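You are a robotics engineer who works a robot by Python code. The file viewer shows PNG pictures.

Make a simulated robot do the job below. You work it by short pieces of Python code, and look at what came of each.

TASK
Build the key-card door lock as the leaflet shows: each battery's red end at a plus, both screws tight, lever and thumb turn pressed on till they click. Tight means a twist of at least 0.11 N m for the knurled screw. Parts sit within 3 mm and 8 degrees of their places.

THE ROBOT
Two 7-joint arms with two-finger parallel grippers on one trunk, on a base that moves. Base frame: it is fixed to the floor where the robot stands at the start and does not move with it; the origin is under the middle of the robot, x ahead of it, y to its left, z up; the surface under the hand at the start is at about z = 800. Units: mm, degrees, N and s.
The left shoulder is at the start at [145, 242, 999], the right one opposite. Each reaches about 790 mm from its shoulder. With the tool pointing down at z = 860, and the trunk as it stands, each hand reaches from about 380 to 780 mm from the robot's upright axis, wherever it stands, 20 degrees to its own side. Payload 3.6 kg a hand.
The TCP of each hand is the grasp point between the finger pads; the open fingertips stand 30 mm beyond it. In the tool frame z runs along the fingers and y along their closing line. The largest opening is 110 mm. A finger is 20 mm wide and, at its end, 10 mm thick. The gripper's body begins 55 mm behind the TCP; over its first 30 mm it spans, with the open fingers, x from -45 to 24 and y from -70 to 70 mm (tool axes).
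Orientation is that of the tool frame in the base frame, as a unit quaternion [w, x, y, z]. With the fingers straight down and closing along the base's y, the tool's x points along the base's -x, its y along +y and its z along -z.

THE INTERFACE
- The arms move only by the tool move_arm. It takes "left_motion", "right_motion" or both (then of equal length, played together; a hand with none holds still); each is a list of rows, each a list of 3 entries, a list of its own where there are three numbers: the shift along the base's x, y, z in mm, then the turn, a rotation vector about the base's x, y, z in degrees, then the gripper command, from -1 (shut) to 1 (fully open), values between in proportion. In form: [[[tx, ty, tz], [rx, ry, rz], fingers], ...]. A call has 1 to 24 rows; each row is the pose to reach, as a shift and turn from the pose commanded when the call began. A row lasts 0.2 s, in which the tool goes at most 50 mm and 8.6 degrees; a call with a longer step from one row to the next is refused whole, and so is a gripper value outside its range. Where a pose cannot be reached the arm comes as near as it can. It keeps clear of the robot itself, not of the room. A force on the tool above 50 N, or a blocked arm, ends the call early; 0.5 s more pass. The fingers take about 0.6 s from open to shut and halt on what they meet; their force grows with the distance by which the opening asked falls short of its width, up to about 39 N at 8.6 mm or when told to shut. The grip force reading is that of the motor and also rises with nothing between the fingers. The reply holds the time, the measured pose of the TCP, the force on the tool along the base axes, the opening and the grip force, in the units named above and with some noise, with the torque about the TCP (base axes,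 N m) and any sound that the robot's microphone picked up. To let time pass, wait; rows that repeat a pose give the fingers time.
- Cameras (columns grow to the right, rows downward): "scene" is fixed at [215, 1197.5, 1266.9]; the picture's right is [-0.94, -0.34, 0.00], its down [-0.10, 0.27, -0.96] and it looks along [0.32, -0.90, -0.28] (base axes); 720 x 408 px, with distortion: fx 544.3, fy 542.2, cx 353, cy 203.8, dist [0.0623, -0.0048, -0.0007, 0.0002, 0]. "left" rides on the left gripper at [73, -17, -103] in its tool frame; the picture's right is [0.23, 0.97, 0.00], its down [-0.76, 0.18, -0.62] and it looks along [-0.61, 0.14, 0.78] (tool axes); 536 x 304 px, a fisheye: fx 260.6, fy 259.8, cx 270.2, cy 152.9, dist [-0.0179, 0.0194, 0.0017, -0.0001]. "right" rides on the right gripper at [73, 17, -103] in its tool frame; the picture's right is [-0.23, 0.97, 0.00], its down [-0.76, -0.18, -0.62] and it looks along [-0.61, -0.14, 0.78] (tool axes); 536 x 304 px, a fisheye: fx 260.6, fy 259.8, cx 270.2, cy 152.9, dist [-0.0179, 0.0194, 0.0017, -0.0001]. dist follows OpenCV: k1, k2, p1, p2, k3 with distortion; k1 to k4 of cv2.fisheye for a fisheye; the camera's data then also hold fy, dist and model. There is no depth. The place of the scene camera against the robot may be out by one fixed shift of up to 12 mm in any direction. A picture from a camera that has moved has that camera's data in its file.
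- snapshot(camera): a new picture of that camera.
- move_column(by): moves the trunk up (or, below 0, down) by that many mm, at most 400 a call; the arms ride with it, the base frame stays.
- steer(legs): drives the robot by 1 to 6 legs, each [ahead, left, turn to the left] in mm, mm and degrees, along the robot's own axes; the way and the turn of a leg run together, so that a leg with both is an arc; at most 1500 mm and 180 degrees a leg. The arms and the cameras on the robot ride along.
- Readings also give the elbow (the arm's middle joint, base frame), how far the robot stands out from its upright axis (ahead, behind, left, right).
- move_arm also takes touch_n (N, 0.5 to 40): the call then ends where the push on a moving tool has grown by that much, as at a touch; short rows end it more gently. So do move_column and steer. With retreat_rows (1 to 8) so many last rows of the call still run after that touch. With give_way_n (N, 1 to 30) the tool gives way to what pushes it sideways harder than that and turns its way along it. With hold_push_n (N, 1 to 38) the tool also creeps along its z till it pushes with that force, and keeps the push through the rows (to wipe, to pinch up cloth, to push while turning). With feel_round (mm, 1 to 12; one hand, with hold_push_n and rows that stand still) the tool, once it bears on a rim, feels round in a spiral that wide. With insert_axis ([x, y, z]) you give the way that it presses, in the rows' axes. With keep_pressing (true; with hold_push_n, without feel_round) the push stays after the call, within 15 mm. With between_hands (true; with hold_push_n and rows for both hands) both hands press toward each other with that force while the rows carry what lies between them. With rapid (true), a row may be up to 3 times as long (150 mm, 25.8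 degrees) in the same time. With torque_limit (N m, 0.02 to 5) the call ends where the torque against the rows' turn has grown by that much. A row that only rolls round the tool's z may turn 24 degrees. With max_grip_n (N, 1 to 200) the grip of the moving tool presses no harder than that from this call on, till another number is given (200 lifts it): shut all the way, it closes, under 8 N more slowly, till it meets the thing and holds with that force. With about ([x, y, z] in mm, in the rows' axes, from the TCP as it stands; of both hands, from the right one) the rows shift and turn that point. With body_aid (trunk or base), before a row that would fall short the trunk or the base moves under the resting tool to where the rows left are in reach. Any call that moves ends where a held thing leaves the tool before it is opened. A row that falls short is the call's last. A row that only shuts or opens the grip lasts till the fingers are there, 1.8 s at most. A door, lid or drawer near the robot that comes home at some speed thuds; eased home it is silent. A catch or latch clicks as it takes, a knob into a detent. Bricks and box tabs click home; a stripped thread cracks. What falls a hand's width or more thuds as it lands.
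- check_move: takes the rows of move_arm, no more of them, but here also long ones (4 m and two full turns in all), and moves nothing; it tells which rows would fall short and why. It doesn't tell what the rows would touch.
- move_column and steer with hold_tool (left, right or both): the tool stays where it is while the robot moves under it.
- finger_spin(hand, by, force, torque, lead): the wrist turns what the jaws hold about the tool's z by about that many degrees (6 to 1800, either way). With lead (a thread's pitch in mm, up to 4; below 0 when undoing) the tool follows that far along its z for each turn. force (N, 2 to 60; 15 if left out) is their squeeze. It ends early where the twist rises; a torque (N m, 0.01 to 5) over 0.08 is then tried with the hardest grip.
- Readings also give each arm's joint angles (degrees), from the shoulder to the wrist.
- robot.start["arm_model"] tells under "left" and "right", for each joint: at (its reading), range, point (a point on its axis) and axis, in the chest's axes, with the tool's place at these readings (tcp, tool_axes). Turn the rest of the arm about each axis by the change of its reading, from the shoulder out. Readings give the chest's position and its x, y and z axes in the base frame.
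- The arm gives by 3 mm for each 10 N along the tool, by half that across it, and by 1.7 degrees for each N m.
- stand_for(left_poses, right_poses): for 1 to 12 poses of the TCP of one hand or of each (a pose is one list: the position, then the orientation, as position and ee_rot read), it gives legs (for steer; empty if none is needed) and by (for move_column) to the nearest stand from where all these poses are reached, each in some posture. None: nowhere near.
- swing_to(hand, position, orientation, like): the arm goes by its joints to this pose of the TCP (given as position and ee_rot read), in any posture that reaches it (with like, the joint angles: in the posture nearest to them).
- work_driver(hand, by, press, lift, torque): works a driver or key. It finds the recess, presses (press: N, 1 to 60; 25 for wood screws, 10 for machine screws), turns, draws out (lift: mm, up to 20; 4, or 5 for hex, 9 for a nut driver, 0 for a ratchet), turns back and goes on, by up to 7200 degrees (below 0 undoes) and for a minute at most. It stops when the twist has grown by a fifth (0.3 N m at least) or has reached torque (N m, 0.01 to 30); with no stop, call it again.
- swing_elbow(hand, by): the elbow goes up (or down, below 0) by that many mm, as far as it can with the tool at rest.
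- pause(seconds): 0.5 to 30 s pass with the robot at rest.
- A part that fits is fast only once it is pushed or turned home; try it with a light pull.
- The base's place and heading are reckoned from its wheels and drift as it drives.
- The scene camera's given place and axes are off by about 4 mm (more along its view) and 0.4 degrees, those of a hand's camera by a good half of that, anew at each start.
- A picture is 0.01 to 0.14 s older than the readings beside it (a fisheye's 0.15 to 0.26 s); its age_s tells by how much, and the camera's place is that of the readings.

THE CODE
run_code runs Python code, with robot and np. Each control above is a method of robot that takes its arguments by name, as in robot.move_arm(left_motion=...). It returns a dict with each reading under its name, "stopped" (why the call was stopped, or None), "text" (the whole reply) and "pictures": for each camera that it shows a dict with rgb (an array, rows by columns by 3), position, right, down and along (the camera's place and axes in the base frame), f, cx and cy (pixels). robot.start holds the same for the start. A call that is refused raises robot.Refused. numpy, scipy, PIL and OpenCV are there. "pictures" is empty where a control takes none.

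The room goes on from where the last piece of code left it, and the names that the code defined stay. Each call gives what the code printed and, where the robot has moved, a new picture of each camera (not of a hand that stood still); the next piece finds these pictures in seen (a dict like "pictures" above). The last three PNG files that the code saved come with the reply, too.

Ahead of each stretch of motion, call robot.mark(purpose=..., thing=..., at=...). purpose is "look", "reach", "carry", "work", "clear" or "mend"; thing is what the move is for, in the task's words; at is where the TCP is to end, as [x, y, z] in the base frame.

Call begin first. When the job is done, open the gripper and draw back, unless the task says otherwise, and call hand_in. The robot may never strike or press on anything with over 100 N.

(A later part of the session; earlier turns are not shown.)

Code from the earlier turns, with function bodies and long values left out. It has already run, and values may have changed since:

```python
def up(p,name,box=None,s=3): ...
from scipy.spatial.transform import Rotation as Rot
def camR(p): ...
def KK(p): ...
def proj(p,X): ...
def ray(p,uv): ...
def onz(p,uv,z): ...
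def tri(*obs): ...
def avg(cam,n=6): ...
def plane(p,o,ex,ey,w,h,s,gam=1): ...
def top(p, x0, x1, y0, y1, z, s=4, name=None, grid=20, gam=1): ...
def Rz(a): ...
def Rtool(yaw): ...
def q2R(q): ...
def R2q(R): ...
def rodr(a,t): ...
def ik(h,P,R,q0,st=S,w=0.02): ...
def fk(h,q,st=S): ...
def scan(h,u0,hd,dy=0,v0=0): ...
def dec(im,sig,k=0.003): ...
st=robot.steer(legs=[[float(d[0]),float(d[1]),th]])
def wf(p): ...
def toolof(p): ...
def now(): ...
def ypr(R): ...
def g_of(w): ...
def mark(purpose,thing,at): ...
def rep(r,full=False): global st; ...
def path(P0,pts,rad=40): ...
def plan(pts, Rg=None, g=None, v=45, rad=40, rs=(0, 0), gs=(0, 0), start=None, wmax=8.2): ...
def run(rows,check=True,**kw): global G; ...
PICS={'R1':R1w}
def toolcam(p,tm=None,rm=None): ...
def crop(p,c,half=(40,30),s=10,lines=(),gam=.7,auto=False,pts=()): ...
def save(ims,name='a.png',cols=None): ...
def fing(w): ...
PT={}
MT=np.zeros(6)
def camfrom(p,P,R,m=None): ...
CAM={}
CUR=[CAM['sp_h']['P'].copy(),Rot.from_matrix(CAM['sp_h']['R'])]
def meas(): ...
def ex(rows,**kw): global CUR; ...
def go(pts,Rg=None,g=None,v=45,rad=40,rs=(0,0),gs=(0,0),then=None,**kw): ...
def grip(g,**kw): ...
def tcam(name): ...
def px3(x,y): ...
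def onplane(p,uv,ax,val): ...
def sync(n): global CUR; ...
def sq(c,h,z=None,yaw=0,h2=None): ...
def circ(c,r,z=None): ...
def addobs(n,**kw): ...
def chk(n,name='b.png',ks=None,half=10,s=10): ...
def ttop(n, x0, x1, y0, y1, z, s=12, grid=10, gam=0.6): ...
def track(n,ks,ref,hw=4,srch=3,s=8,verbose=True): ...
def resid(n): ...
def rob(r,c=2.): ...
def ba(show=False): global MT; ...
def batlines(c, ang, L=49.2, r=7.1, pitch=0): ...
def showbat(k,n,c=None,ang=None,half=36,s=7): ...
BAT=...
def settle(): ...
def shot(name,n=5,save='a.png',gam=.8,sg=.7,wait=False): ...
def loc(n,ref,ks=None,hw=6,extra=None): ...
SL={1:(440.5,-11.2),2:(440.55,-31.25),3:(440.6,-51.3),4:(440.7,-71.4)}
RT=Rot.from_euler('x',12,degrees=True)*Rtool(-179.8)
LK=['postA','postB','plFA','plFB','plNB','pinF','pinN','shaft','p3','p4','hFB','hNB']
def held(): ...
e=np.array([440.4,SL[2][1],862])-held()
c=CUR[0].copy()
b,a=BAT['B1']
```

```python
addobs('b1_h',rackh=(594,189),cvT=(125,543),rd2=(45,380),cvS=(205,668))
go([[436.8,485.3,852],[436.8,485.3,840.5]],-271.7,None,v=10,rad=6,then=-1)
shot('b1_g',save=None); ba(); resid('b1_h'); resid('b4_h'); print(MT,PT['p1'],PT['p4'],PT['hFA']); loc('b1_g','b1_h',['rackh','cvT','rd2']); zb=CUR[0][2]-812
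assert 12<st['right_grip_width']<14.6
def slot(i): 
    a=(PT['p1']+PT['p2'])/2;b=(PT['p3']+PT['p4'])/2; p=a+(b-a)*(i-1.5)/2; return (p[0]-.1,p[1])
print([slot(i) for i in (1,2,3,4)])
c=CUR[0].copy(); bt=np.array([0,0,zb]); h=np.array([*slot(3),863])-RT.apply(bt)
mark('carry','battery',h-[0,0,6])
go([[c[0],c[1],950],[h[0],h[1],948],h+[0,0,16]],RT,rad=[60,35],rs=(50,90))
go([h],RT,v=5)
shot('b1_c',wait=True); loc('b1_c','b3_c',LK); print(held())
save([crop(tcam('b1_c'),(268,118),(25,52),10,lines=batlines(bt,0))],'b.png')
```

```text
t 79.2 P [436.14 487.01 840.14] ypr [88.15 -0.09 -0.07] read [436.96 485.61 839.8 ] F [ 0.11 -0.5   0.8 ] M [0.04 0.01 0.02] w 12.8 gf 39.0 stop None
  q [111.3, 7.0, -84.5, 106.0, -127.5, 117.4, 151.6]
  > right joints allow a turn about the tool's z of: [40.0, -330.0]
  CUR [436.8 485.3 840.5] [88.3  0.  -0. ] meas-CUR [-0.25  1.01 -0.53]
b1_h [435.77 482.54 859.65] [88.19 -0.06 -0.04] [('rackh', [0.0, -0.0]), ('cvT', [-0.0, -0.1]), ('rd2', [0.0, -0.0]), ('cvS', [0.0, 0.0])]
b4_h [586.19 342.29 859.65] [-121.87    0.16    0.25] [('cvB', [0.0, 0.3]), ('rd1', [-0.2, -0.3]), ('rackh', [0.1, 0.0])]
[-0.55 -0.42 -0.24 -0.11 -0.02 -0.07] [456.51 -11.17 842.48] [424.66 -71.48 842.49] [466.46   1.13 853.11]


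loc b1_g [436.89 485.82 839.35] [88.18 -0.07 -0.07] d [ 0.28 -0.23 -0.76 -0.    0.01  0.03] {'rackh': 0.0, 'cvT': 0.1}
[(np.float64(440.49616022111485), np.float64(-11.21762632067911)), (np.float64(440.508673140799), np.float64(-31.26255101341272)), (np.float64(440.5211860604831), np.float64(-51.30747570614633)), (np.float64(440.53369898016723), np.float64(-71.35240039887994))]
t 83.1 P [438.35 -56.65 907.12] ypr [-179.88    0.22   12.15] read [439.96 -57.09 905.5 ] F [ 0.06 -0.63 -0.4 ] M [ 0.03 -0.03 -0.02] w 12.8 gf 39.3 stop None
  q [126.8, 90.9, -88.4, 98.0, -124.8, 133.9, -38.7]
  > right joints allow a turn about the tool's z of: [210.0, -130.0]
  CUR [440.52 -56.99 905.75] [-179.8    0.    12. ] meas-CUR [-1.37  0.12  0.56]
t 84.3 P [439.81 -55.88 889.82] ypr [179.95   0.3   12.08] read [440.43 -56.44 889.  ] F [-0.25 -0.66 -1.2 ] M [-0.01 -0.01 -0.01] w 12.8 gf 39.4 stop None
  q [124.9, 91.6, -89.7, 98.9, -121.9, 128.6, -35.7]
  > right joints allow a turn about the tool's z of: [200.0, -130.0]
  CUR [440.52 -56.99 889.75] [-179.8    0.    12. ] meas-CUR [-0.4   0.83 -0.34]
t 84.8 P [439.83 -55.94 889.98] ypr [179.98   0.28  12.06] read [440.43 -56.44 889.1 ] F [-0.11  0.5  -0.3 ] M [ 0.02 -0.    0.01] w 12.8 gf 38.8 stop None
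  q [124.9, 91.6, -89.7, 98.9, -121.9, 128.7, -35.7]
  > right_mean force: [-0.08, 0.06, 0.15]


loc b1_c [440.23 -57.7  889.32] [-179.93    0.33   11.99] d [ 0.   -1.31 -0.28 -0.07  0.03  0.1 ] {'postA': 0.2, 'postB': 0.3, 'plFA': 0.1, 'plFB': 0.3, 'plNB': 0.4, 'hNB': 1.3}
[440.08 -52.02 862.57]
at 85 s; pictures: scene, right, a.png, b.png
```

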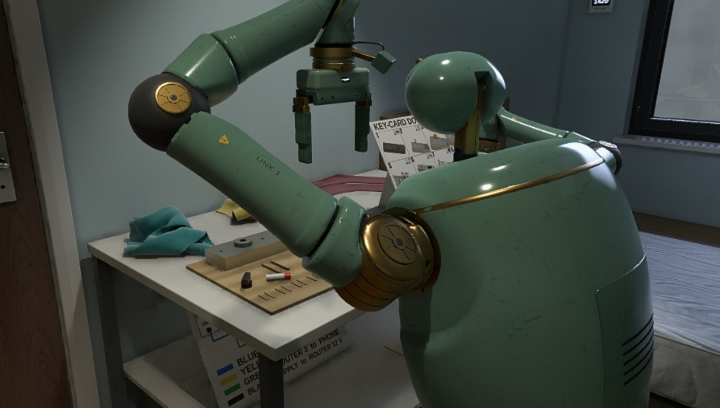

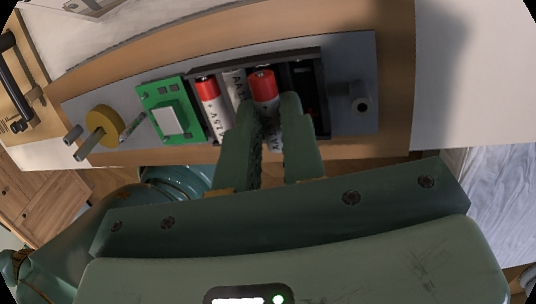

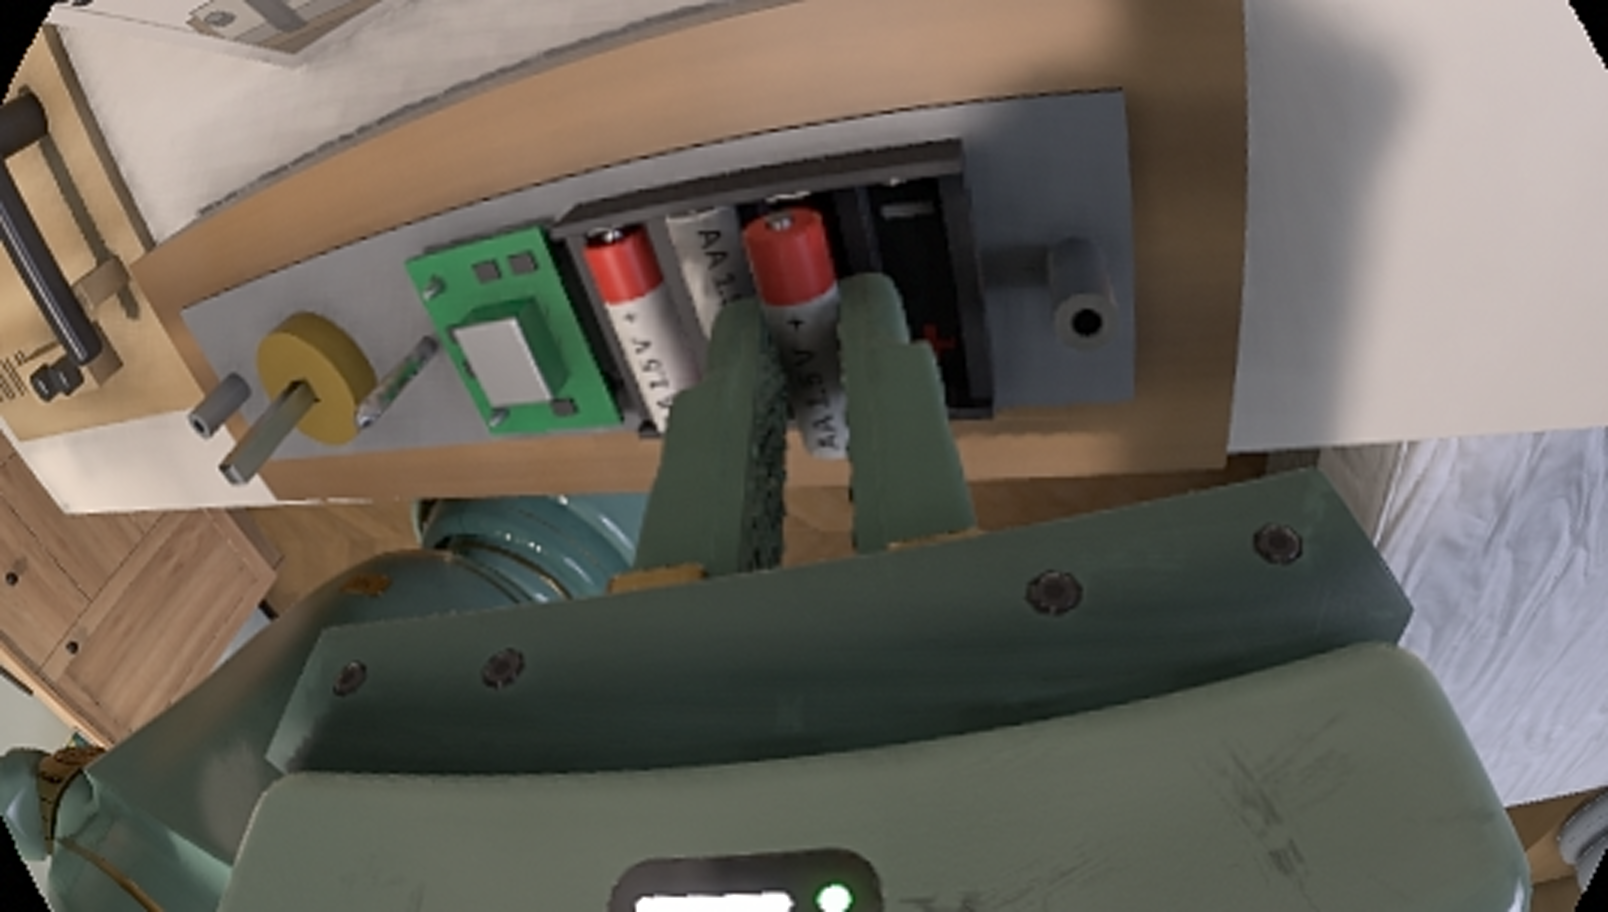

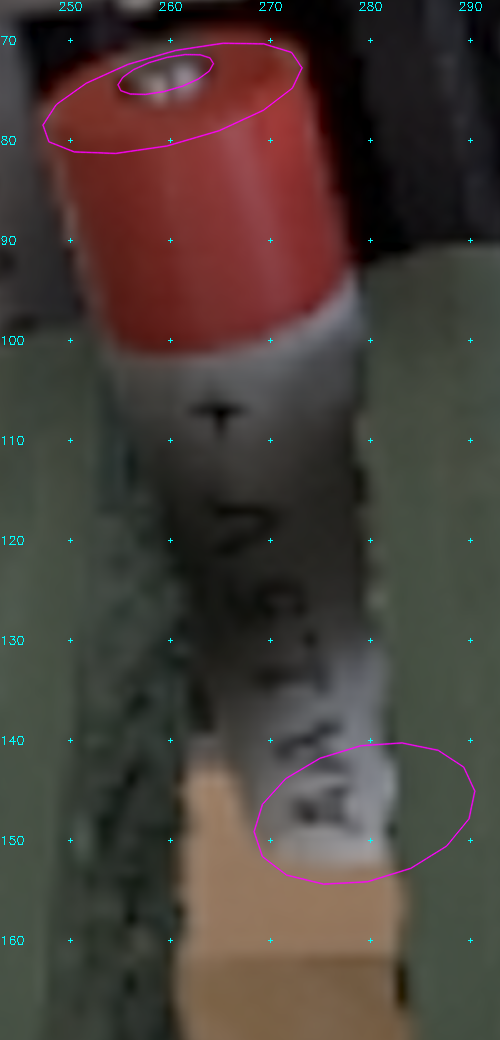

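```python
bt=np.array([1.05,0,zb])
e=np.array([440.7,slot(3)[1],held()[2]-.4])-held(); c=CUR[0]+e; print(e)
go([c,c-[0,0,11]],None,v=2.5,rad=.5,touch_n=4)
shot('b1_in',save=None); loc('b1_in','b3_c',LK); print(held())
if held()[2]<858.4 and abs(held()[0]-440.6)<1.2:
    mark('clear','battery',CUR[0]); grip(g_of(20))
shot('b1_rel',save=None); loc('b1_rel','b3_c',LK)
save([crop(CAM['b1_rel'],(255,110),(50,55),8,gam=.5),crop(CAM['b1_rel'],(255,110),(50,55),8,gam=.5,lines=batlines([*SL[3],849.3],0)+batlines([*SL[2],849.3],180))],'b.png')
```

```text
[-0.43  0.71 -0.4 ]
t 86.4 P [439.81 -55.38 886.3 ] ypr [-179.89    0.26   12.17] read [441.03 -56.06 884.7 ] F [-0.23 -0.21 -0.8 ] M [ 0.01  0.01 -0.01] w 12.8 gf 39.1 stop stopped in row 5 (right hand): the force on the tool changed by as much as was asked; the commanded pose now lies on the row's line, as far along as the tool got
  q [124.2, 91.6, -89.8, 99.0, -121.2, 127.4, -35.0]
  > right joints allow a turn about the tool's z of: [200.0, -130.0]
  > stopped in row 5 (right hand): the force on the tool changed by as much as was asked; the commanded pose now lies on the row's line, as far along as the tool got
  CUR [440.42 -55.72 885.5 ] [-179.92    0.31   12.15] meas-CUR [0. 0. 0.]


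loc b1_in [440.64 -57.4  884.45] [-179.86    0.31   12.1 ] d [ 0.22 -1.68 -1.05 -0.07  0.04  0.04] {'postA': 0.0, 'postB': 0.2, 'plFA': 0.2, 'plFB': 0.3, 'plNB': 0.7}
[441.54 -51.67 857.71]
t 87.1 P [439.56 -55.5  886.19] ypr [-179.88    0.32   12.22] read [440.89 -56.24 884.6 ] F [-0.41 -0.07  1.1 ] M [-0.01  0.01  0.05] w 19.7 gf 0.1 stop None
  q [124.2, 91.7, -89.7, 99.0, -121.2, 127.4, -35.1]
  > right_mean force: [-0.32, 0.26, 0.69]
  > right joints allow a turn about the tool's z of: [200.0, -130.0]
  CUR [440.64 -57.4  884.45] [-179.86    0.31   12.1 ] meas-CUR [-0.41  1.54  0.95]


loc b1_rel [439.87 -57.28 884.7 ] [-179.88    0.38   12.06] d [-0.46 -1.03 -0.46 -0.16  0.06  0.02] {'postA': 0.2, 'postB': 0.3, 'plFA': 0.3, 'plFB': 0.2, 'plNB': 0.4, 'hNB': 1.9}
at 87 s; pictures: scene, right, b.png
```

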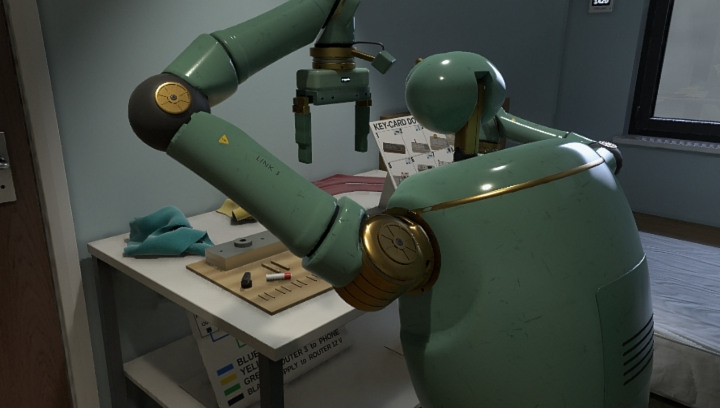

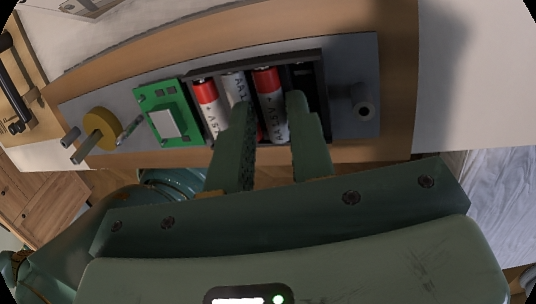

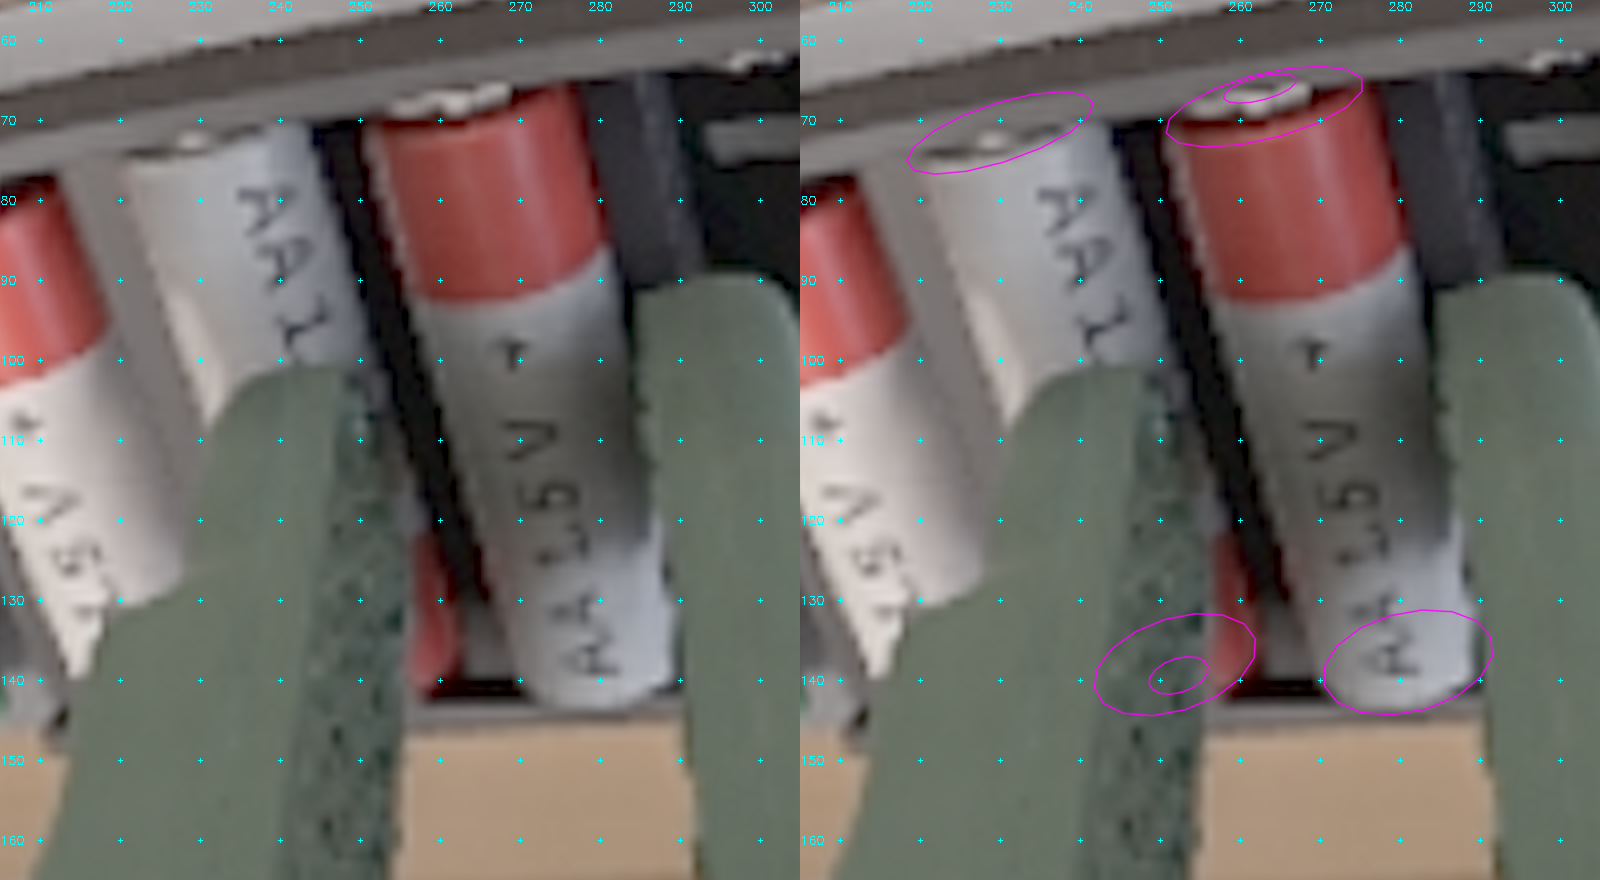

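```python
c=CUR[0].copy(); b,a=BAT['B2']
mark('reach','battery',[b[0],b[1],840])
go([[c[0],c[1],948],[b[0],b[1],938],[b[0],b[1],860]],a,g_of(27),rad=[25,50],rs=(30,40),gs=(60,20))
shot('b2_h',wait=True); save([showbat('B2','b2_h',s=10)],'b.png')
```

```text
t 91.2 P [514.43 560.24 862.12] ypr [-123.23   -0.21    0.08] read [516.95 561.4  861.7 ] F [ 0.38 -0.6   0.3 ] M [-0.01 -0.03  0.01] w 25.7 gf 0.1 stop None
  q [117.3, -8.0, -87.9, 73.2, -121.7, 113.5, -12.5]
  > right joints allow a turn about the tool's z of: [200.0, -160.0]
  CUR [516. 560. 860.] [-123.5    0.    -0. ] meas-CUR [-0.31  0.82  1.91]
t 91.7 P [514.07 560.19 861.87] ypr [-123.25   -0.22    0.13] read [516.55 561.33 861.4 ] F [0.01 0.22 0.2 ] M [ 0.    0.02 -0.02] w 25.7 gf 0.0 stop None
  q [117.2, -7.9, -87.9, 73.4, -121.7, 113.4, -12.3]
  > right_mean force: [0.28, -0.03, -0.21]
at 92 s; pictures: scene, right, a.png, b.png
```

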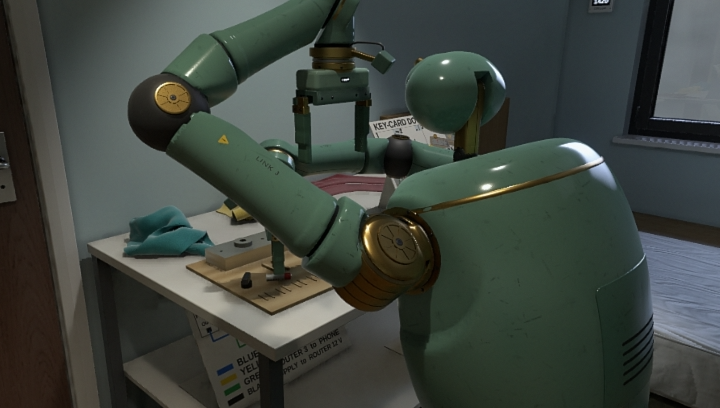

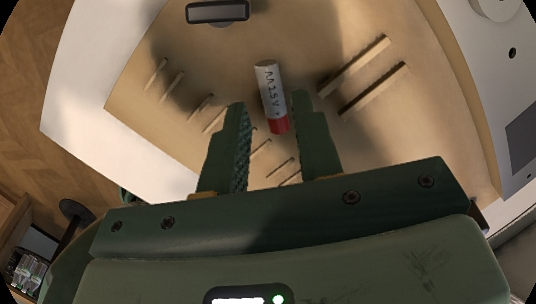

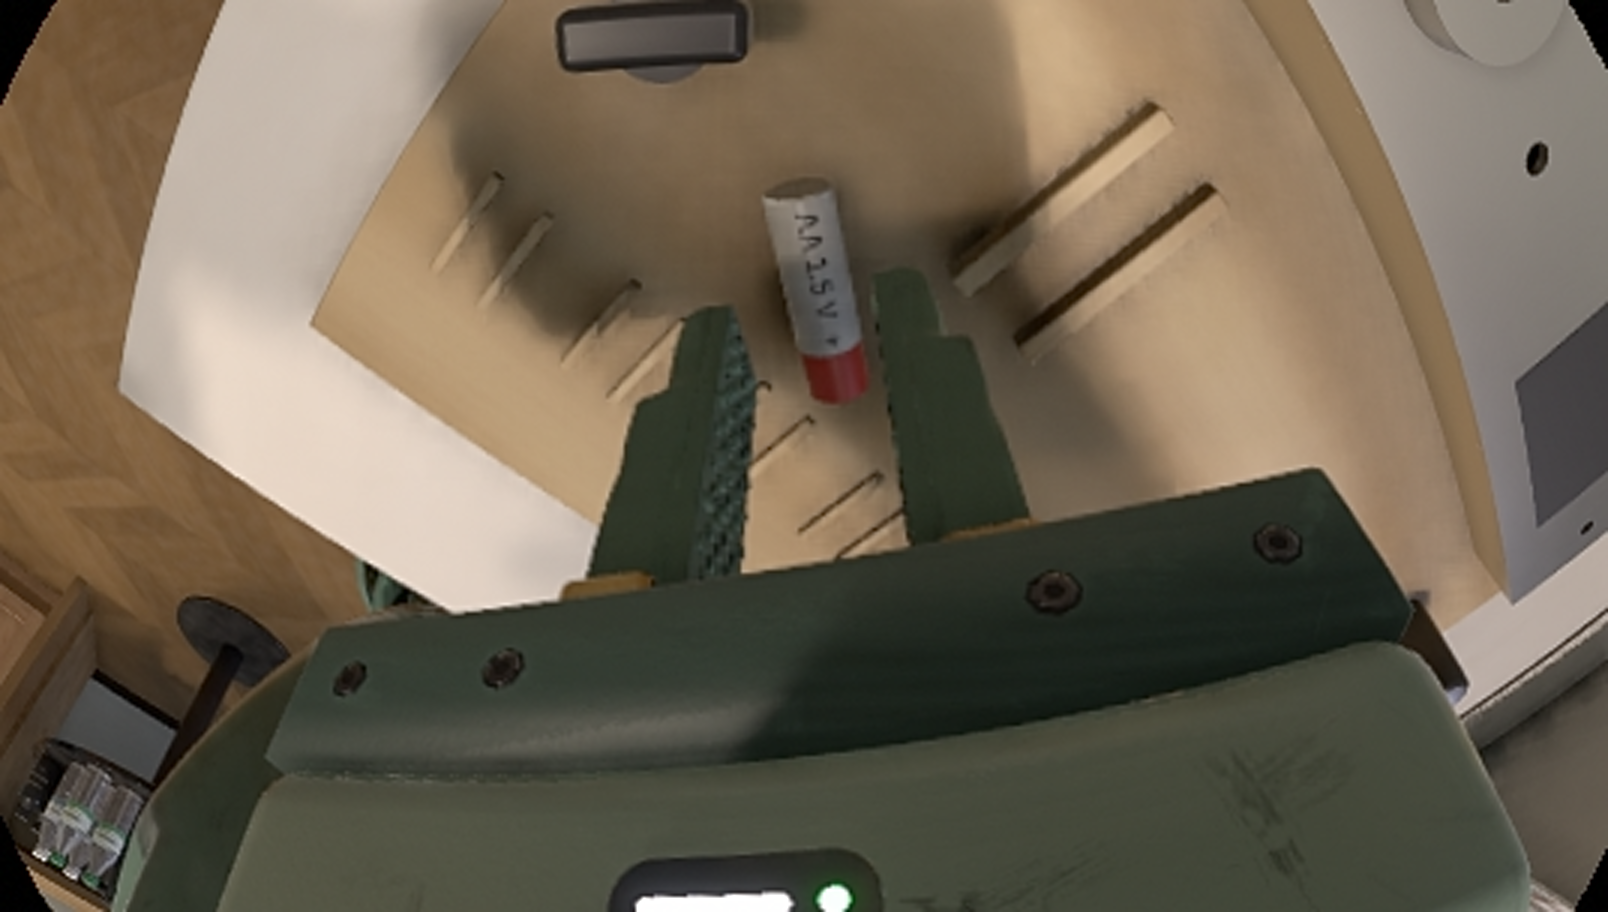

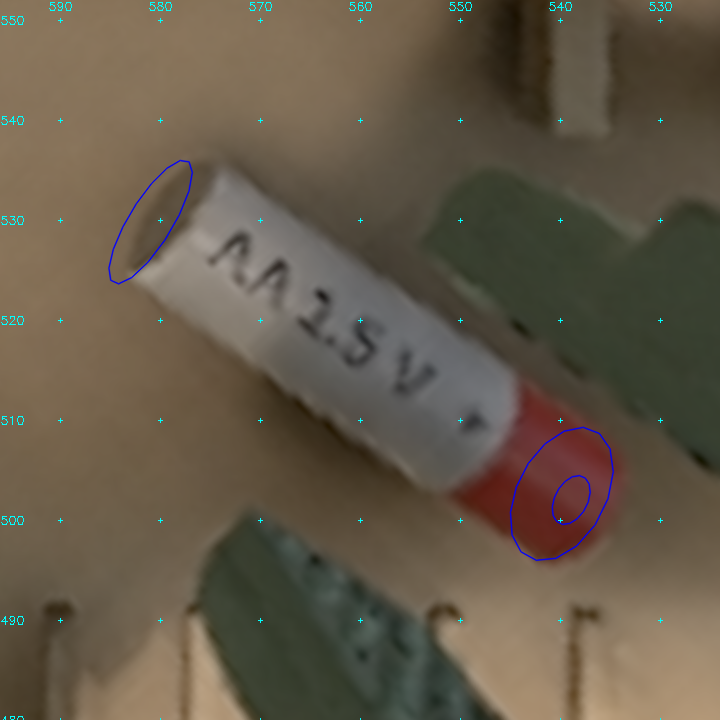

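```python
addobs('b2_h',cvT=(1537,159),rd2=(1515,384),rd1=(1538,528),cvB=(1587,528),cvNB=(1512,605))
go([[515.6,558.2,852],[515.6,558.2,839.8]],-124.5,None,v=10,rad=6,then=-1)
shot('b2_g',save=None); ba(); resid('b2_h'); print(MT); loc('b2_g','b2_h',['cvT','rd2','rd1','cvB','cvNB']); zb=CUR[0][2]-812
assert 12<st['right_grip_width']<14.6
RT=Rot.from_euler('x',11,degrees=True)*Rtool(-179.8)
c=CUR[0].copy(); bt=np.array([0,0,zb]); h=np.array([*slot(4),864])-RT.apply(bt)+[0,.6,0]
mark('carry','battery',h-[0,0,6])
go([[c[0],c[1],950],[h[0],h[1],948],h+[0,0,16]],RT,rad=[60,35],rs=(50,90))
go([h],RT,v=5)
shot('b2_c',wait=True); loc('b2_c','b3_c',LK); print(held())
save([crop(tcam('b2_c'),(268,118),(25,52),10,lines=batlines(bt,180))],'b.png')
```

```text
t 93.3 P [515.23 560.12 840.11] ypr [-124.36   -0.      0.09] read [518.02 558.26 839.  ] F [-0.18 -0.08  0.3 ] M [0.01 0.01 0.02] w 12.9 gf 38.9 stop None
  q [114.9, -7.5, -88.8, 74.0, -122.7, 111.6, -10.4]
  > right joints allow a turn about the tool's z of: [200.0, -160.0]
  CUR [515.6 558.2 839.8] [-124.5    0.    -0. ] meas-CUR [ 1.02  0.99 -0.24]
b2_h [514.86 560.45 860.55] [-123.28   -0.2     0.17] [('cvT', [-0.0, 0.1]), ('rd2', [0.1, -0.0]), ('rd1', [-0.2, -0.1]), ('cvB', [-0.2, -0.1]), ('cvNB', [-0.0, 0.0])]
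[-0.56 -0.37 -0.23 -0.11 -0.02 -0.05]


loc b2_g [516.62 558.1  840.11] [-124.37   -0.01    0.11] d [ 0.25 -0.84  0.49  0.02 -0.01 -0.01] {'rd2': 0.2, 'rd1': 0.1, 'cvNB': 0.0}
t 97.5 P [437.51 -71.11 906.13] ypr [179.95  -0.22  10.78] read [437.88 -72.57 906.  ] F [ 0.28 -0.64  1.3 ] M [ 0.01 -0.02  0.01] w 12.9 gf 38.9 stop None
  q [122.1, 91.4, -83.7, 96.5, -126.9, 134.3, -41.2]
  > right joints allow a turn about the tool's z of: [210.0, -130.0]
  CUR [440.47 -76.11 907.6 ] [-179.8    0.    11. ] meas-CUR [-2.77  4.26 -1.53]
t 99.0 P [439.95 -73.81 891.82] ypr [179.88  -0.22  10.89] read [439.22 -74.6  892.3 ] F [ 0.13 -0.05 -0.2 ] M [ 0.   -0.01  0.02] w 12.9 gf 38.6 stop None
  q [120.6, 91.8, -84.9, 96.3, -124.5, 130.0, -39.4]
  > right joints allow a turn about the tool's z of: [210.0, -130.0]
  CUR [440.47 -76.11 891.6 ] [-179.8    0.    11. ] meas-CUR [-0.88  1.9   0.46]
t 99.5 P [440.   -73.7  891.81] ypr [179.91  -0.22  10.9 ] read [439.22 -74.6  892.3 ] F [-0.43 -0.52 -0.3 ] M [-0.    0.01 -0.03] w 12.9 gf 38.7 stop None
  q [120.6, 91.8, -84.9, 96.4, -124.5, 129.9, -39.4]
  > right_mean force: [0.22, 0.27, -0.15]


loc b2_c [439.52 -75.96 891.06] [179.95  -0.17  10.82] d [-0.3  -1.32 -0.89 -0.08  0.04  0.05] {'postA': 0.2, 'postB': 0.5, 'plFA': 0.1, 'plNB': 1.0}
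[439.61 -70.69 863.44]
at 99 s; pictures: scene, right, a.png, b.png
```

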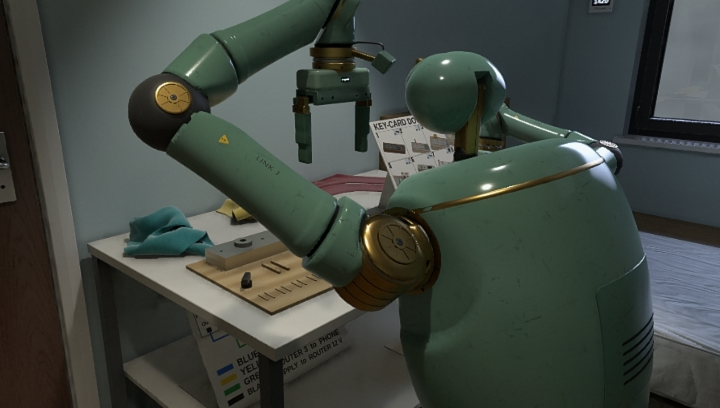

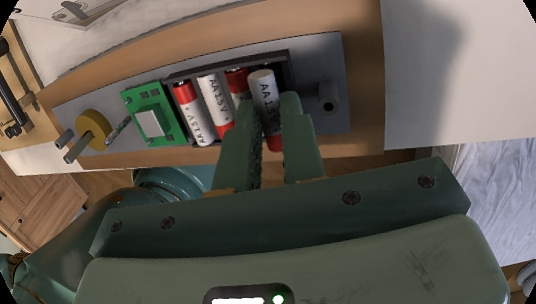

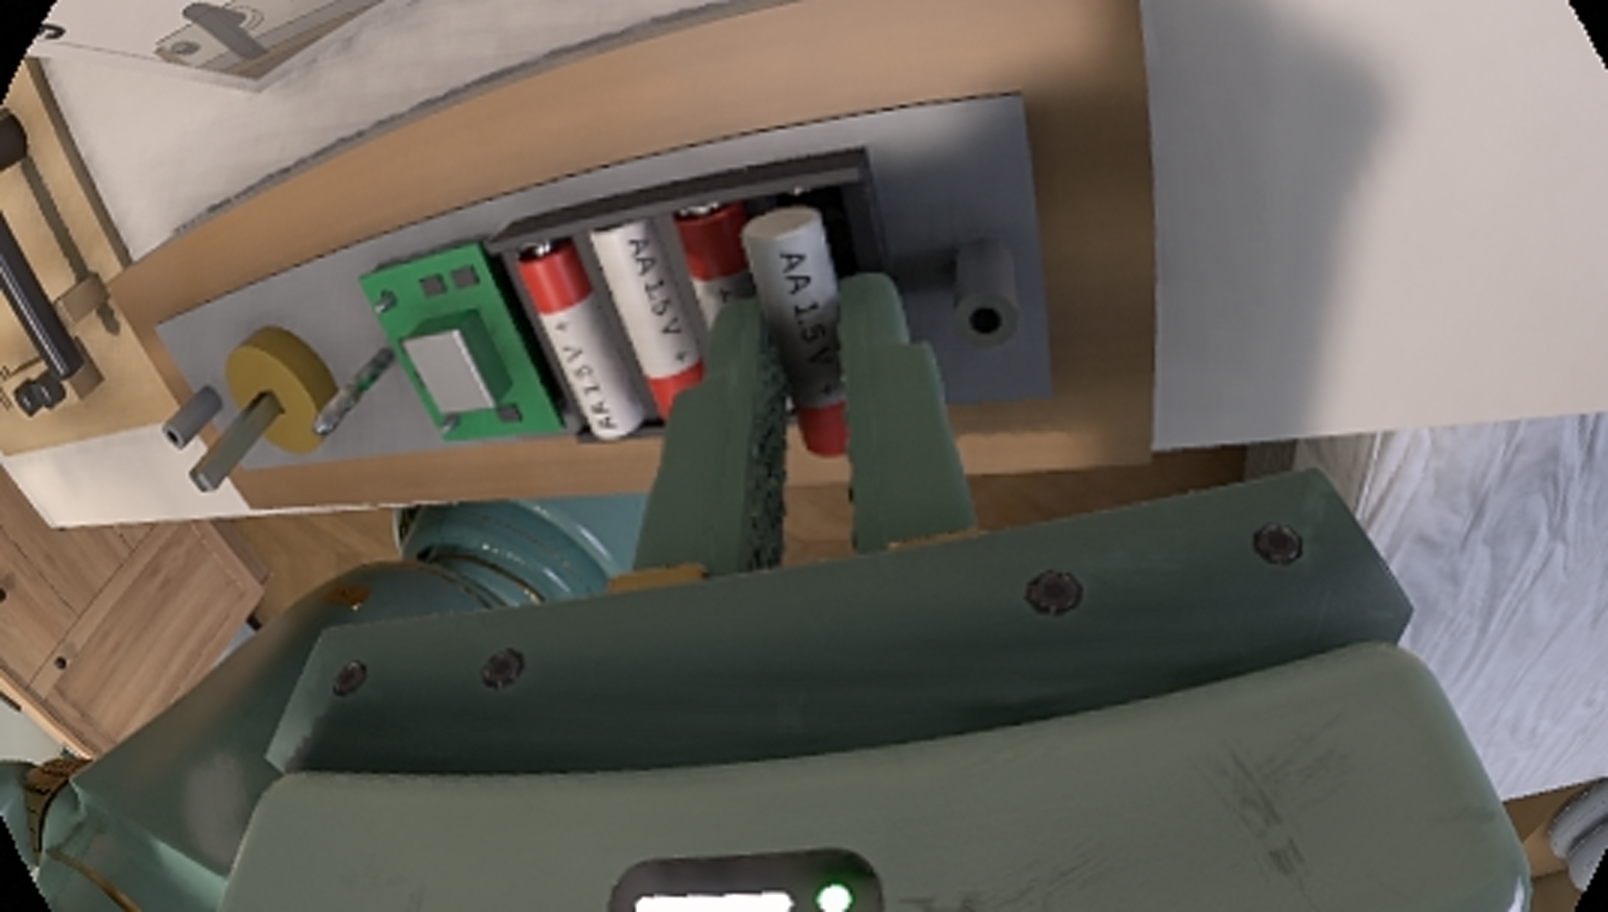

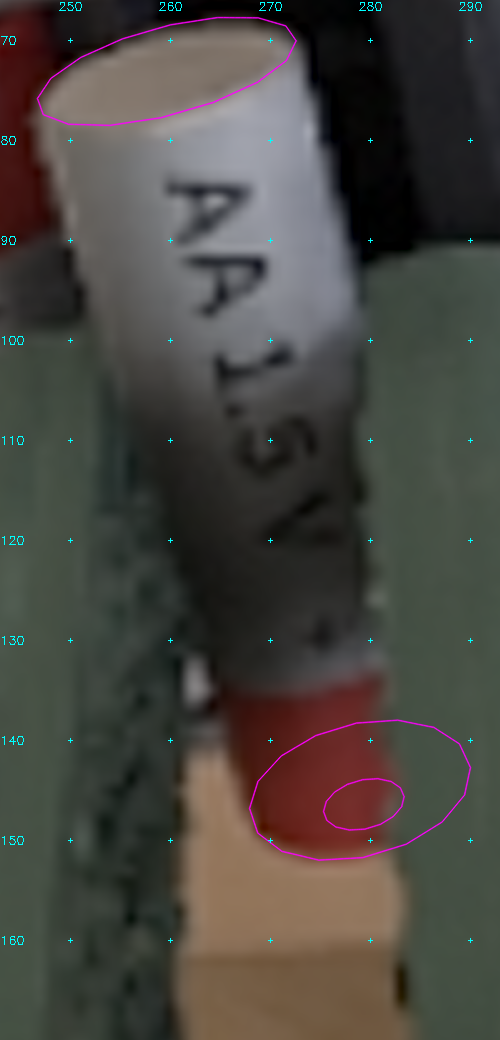

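```python
c=CUR[0]+[.3,-.3,-.5]
go([c,c-[0,0,11]],None,v=2.5,rad=.5,touch_n=4)
shot('b2_in',save=None); loc('b2_in','b3_c',LK); print(held())
if held()[2]<858.4 and abs(held()[0]-440.5)<1.2:
    mark('clear','battery',CUR[0]); grip(g_of(20))
shot('b2_rel'); loc('b2_rel','b3_c',LK)
save([crop(CAM['b2_rel'],(240,110),(75,55),6,gam=.5),crop(CAM['b2_rel'],(240,110),(75,55),6,gam=.5,lines=sum([batlines([*SL[i],849.3],0 if i%2 else 180) for i in SL],[]))],'b.png')
print('; '.join(f'{k} {PT[k]}' for k in PT if k[:2] in ('cv','rd')))
```

```text
t 100.9 P [439.39 -74.82 888.72] ypr [179.96  -0.19  10.87] read [441.12 -75.18 887.2 ] F [ 0.01 -0.76  0.  ] M [ 0.01 -0.03  0.03] w 12.9 gf 39.3 stop stopped in row 5 (right hand): the force on the tool changed by as much as was asked; the commanded pose now lies on the row's line, as far along as the tool got
  q [120.1, 91.9, -85.0, 96.2, -124.0, 129.0, -39.1]
  > right joints allow a turn about the tool's z of: [210.0, -130.0]
  > stopped in row 5 (right hand): the force on the tool changed by as much as was asked; the commanded pose now lies on the row's line, as far along as the tool got
  CUR [440.25 -75.   887.96] [179.99  -0.22  10.92] meas-CUR [0. 0. 0.]


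loc b2_in [440.06 -77.09 887.59] [179.99  -0.14  10.79] d [-0.2  -2.09 -0.37 -0.08  0.05  0.03] {'postA': 0.1, 'postB': 0.5, 'plFA': 0.1, 'plNB': 1.4}
[440.13 -71.83 859.98]


loc b2_rel [440.01 -77.12 887.62] [179.98  -0.14  10.79] d [-0.2  -1.6  -0.25 -0.08  0.05  0.03] {'postA': 0.1, 'postB': 0.5, 'plFA': 0.1, 'plNB': 1.3}
cvB [665.65 316.41 835.  ]; cvT [667.19 484.03 835.68]; rd1 [642.19 345.01 835.71]; rd2 [642.67 424.83 836.41]; rd3 [688.9  424.47 837.23]; cvS [668.02 535.7  845.95]; cvNB [626.65 301.13 835.02]
at 101 s; pictures: scene, right, a.png, b.png
```

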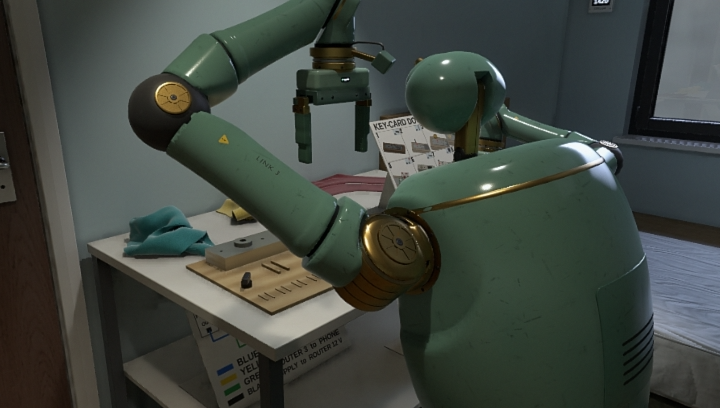

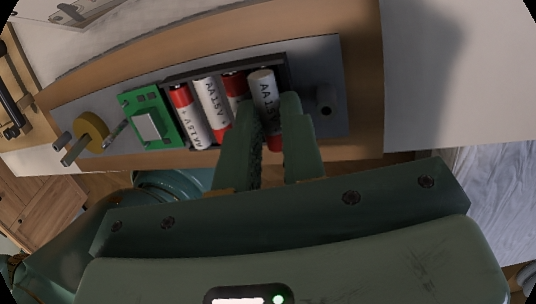

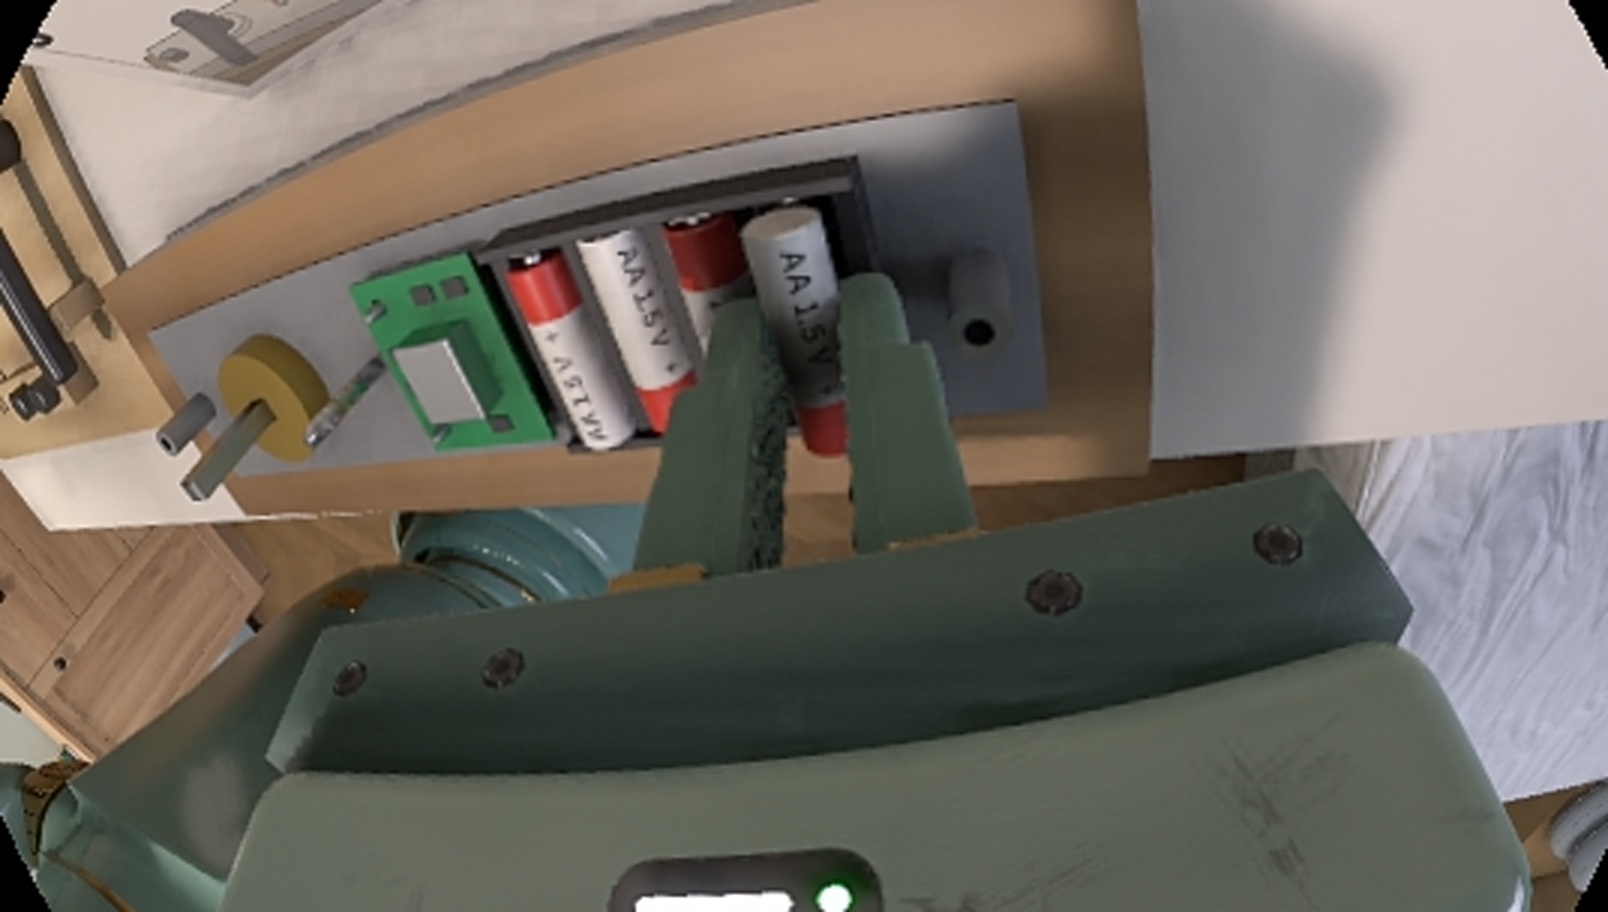

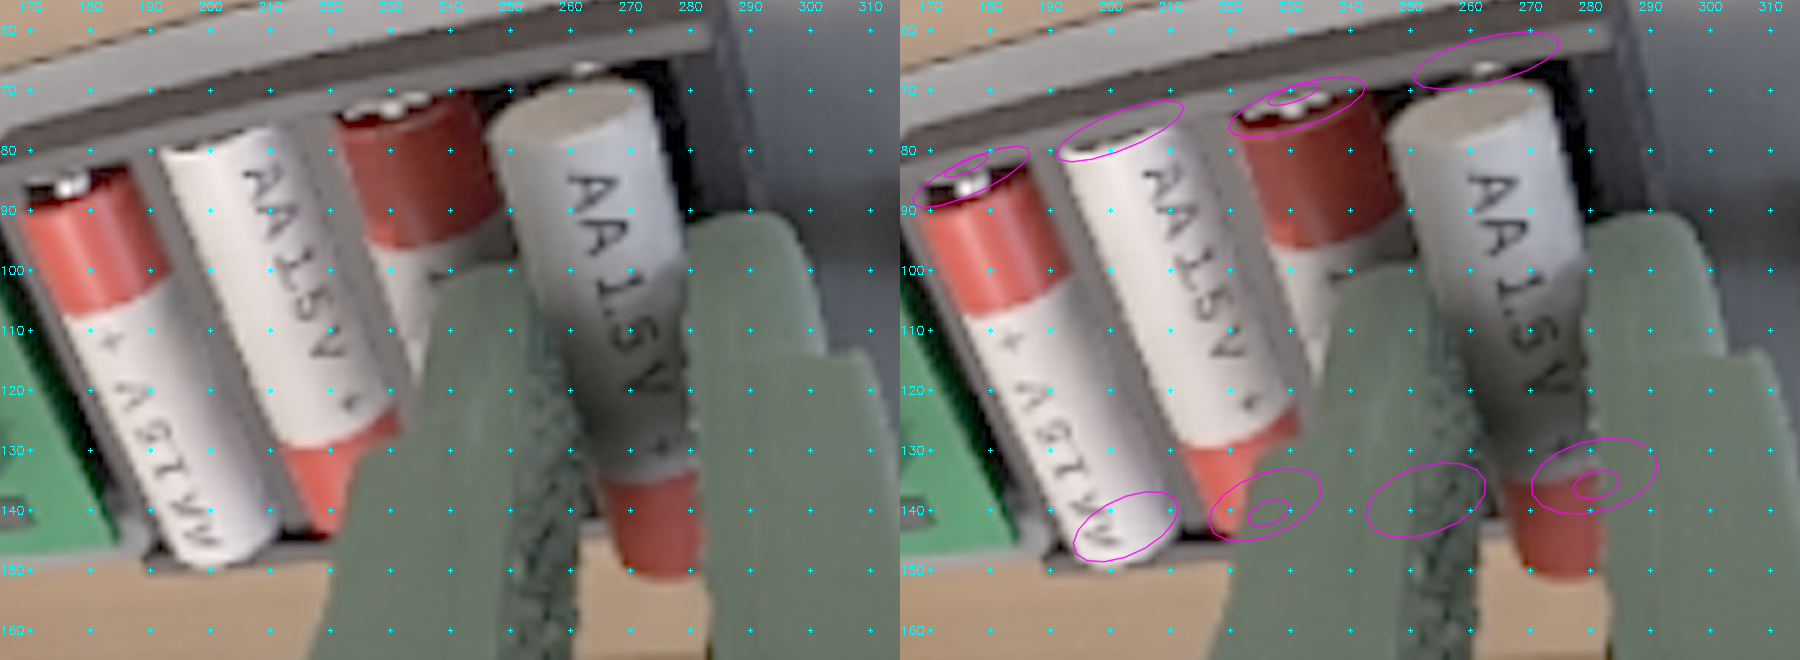

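```python
c=CUR[0]+[1.0,.7,.6]
go([c,c-[0,0,8]],None,v=2.5,rad=.4,touch_n=4)
shot('b2_in',save=None); loc('b2_in','b3_c',LK); print(held())
if held()[2]<858.4:
    mark('clear','battery',CUR[0]); grip(g_of(19))
shot('b2_rel',save=None); loc('b2_rel','b3_c',LK)
save([crop(CAM['b2_rel'],(240,110),(75,55),6,gam=.5),crop(CAM['b2_rel'],(240,110),(75,55),6,gam=.5,lines=sum([batlines([*SL[i],849.3],0 if i%2 else 180) for i in SL],[]))],'b.png')
```

```text
t 102.5 P [440.06 -73.68 886.58] ypr [179.97  -0.17  10.92] read [441.03 -74.01 885.3 ] F [ 0.37 -0.82  2.4 ] M [ 0.05 -0.01 -0.03] w 12.9 gf 38.8 stop stopped in row 6 (right hand): the force on the tool changed by as much as was asked; the commanded pose now lies on the row's line, as far along as the tool got
  q [119.6, 91.9, -85.0, 96.6, -123.3, 128.0, -38.3]
  > right joints allow a turn about the tool's z of: [210.0, -130.0]
  > stopped in row 6 (right hand): the force on the tool changed by as much as was asked; the commanded pose now lies on the row's line, as far along as the tool got
  CUR [440.55 -73.85 885.94] [179.95  -0.29  10.84] meas-CUR [0. 0. 0.]


loc b2_in [441.16 -75.38 885.34] [179.99  -0.13  10.85] d [ 0.61 -1.53 -0.6  -0.06  0.03  0.03] {'postA': 0.1, 'postB': 0.4, 'plFA': 0.0, 'plNB': 0.6}
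[441.22 -70.09 857.73]
t 103.2 P [439.93 -73.54 886.73] ypr [179.95  -0.09  10.99] read [440.86 -73.87 885.4 ] F [ 0.04 -1.08  2.9 ] M [-0.01  0.01  0.06] w 18.6 gf 0.0 stop None
  q [119.6, 91.9, -85.0, 96.5, -123.4, 128.2, -38.4]
  > right_mean force: [-0.42, -0.92, 2.56]
  > right joints allow a turn about the tool's z of: [210.0, -130.0]
  CUR [441.16 -75.38 885.34] [179.99  -0.13  10.85] meas-CUR [-0.76  1.67  0.72]


loc b2_rel [440.16 -75.15 885.23] [179.95  -0.08  10.91] d [-0.43 -1.03 -0.65 -0.08  0.02 -0.  ] {'postA': 0.1, 'postB': 0.2, 'plFA': 0.1, 'plNB': 0.4}
at 103 s; pictures: scene, right, b.png
```

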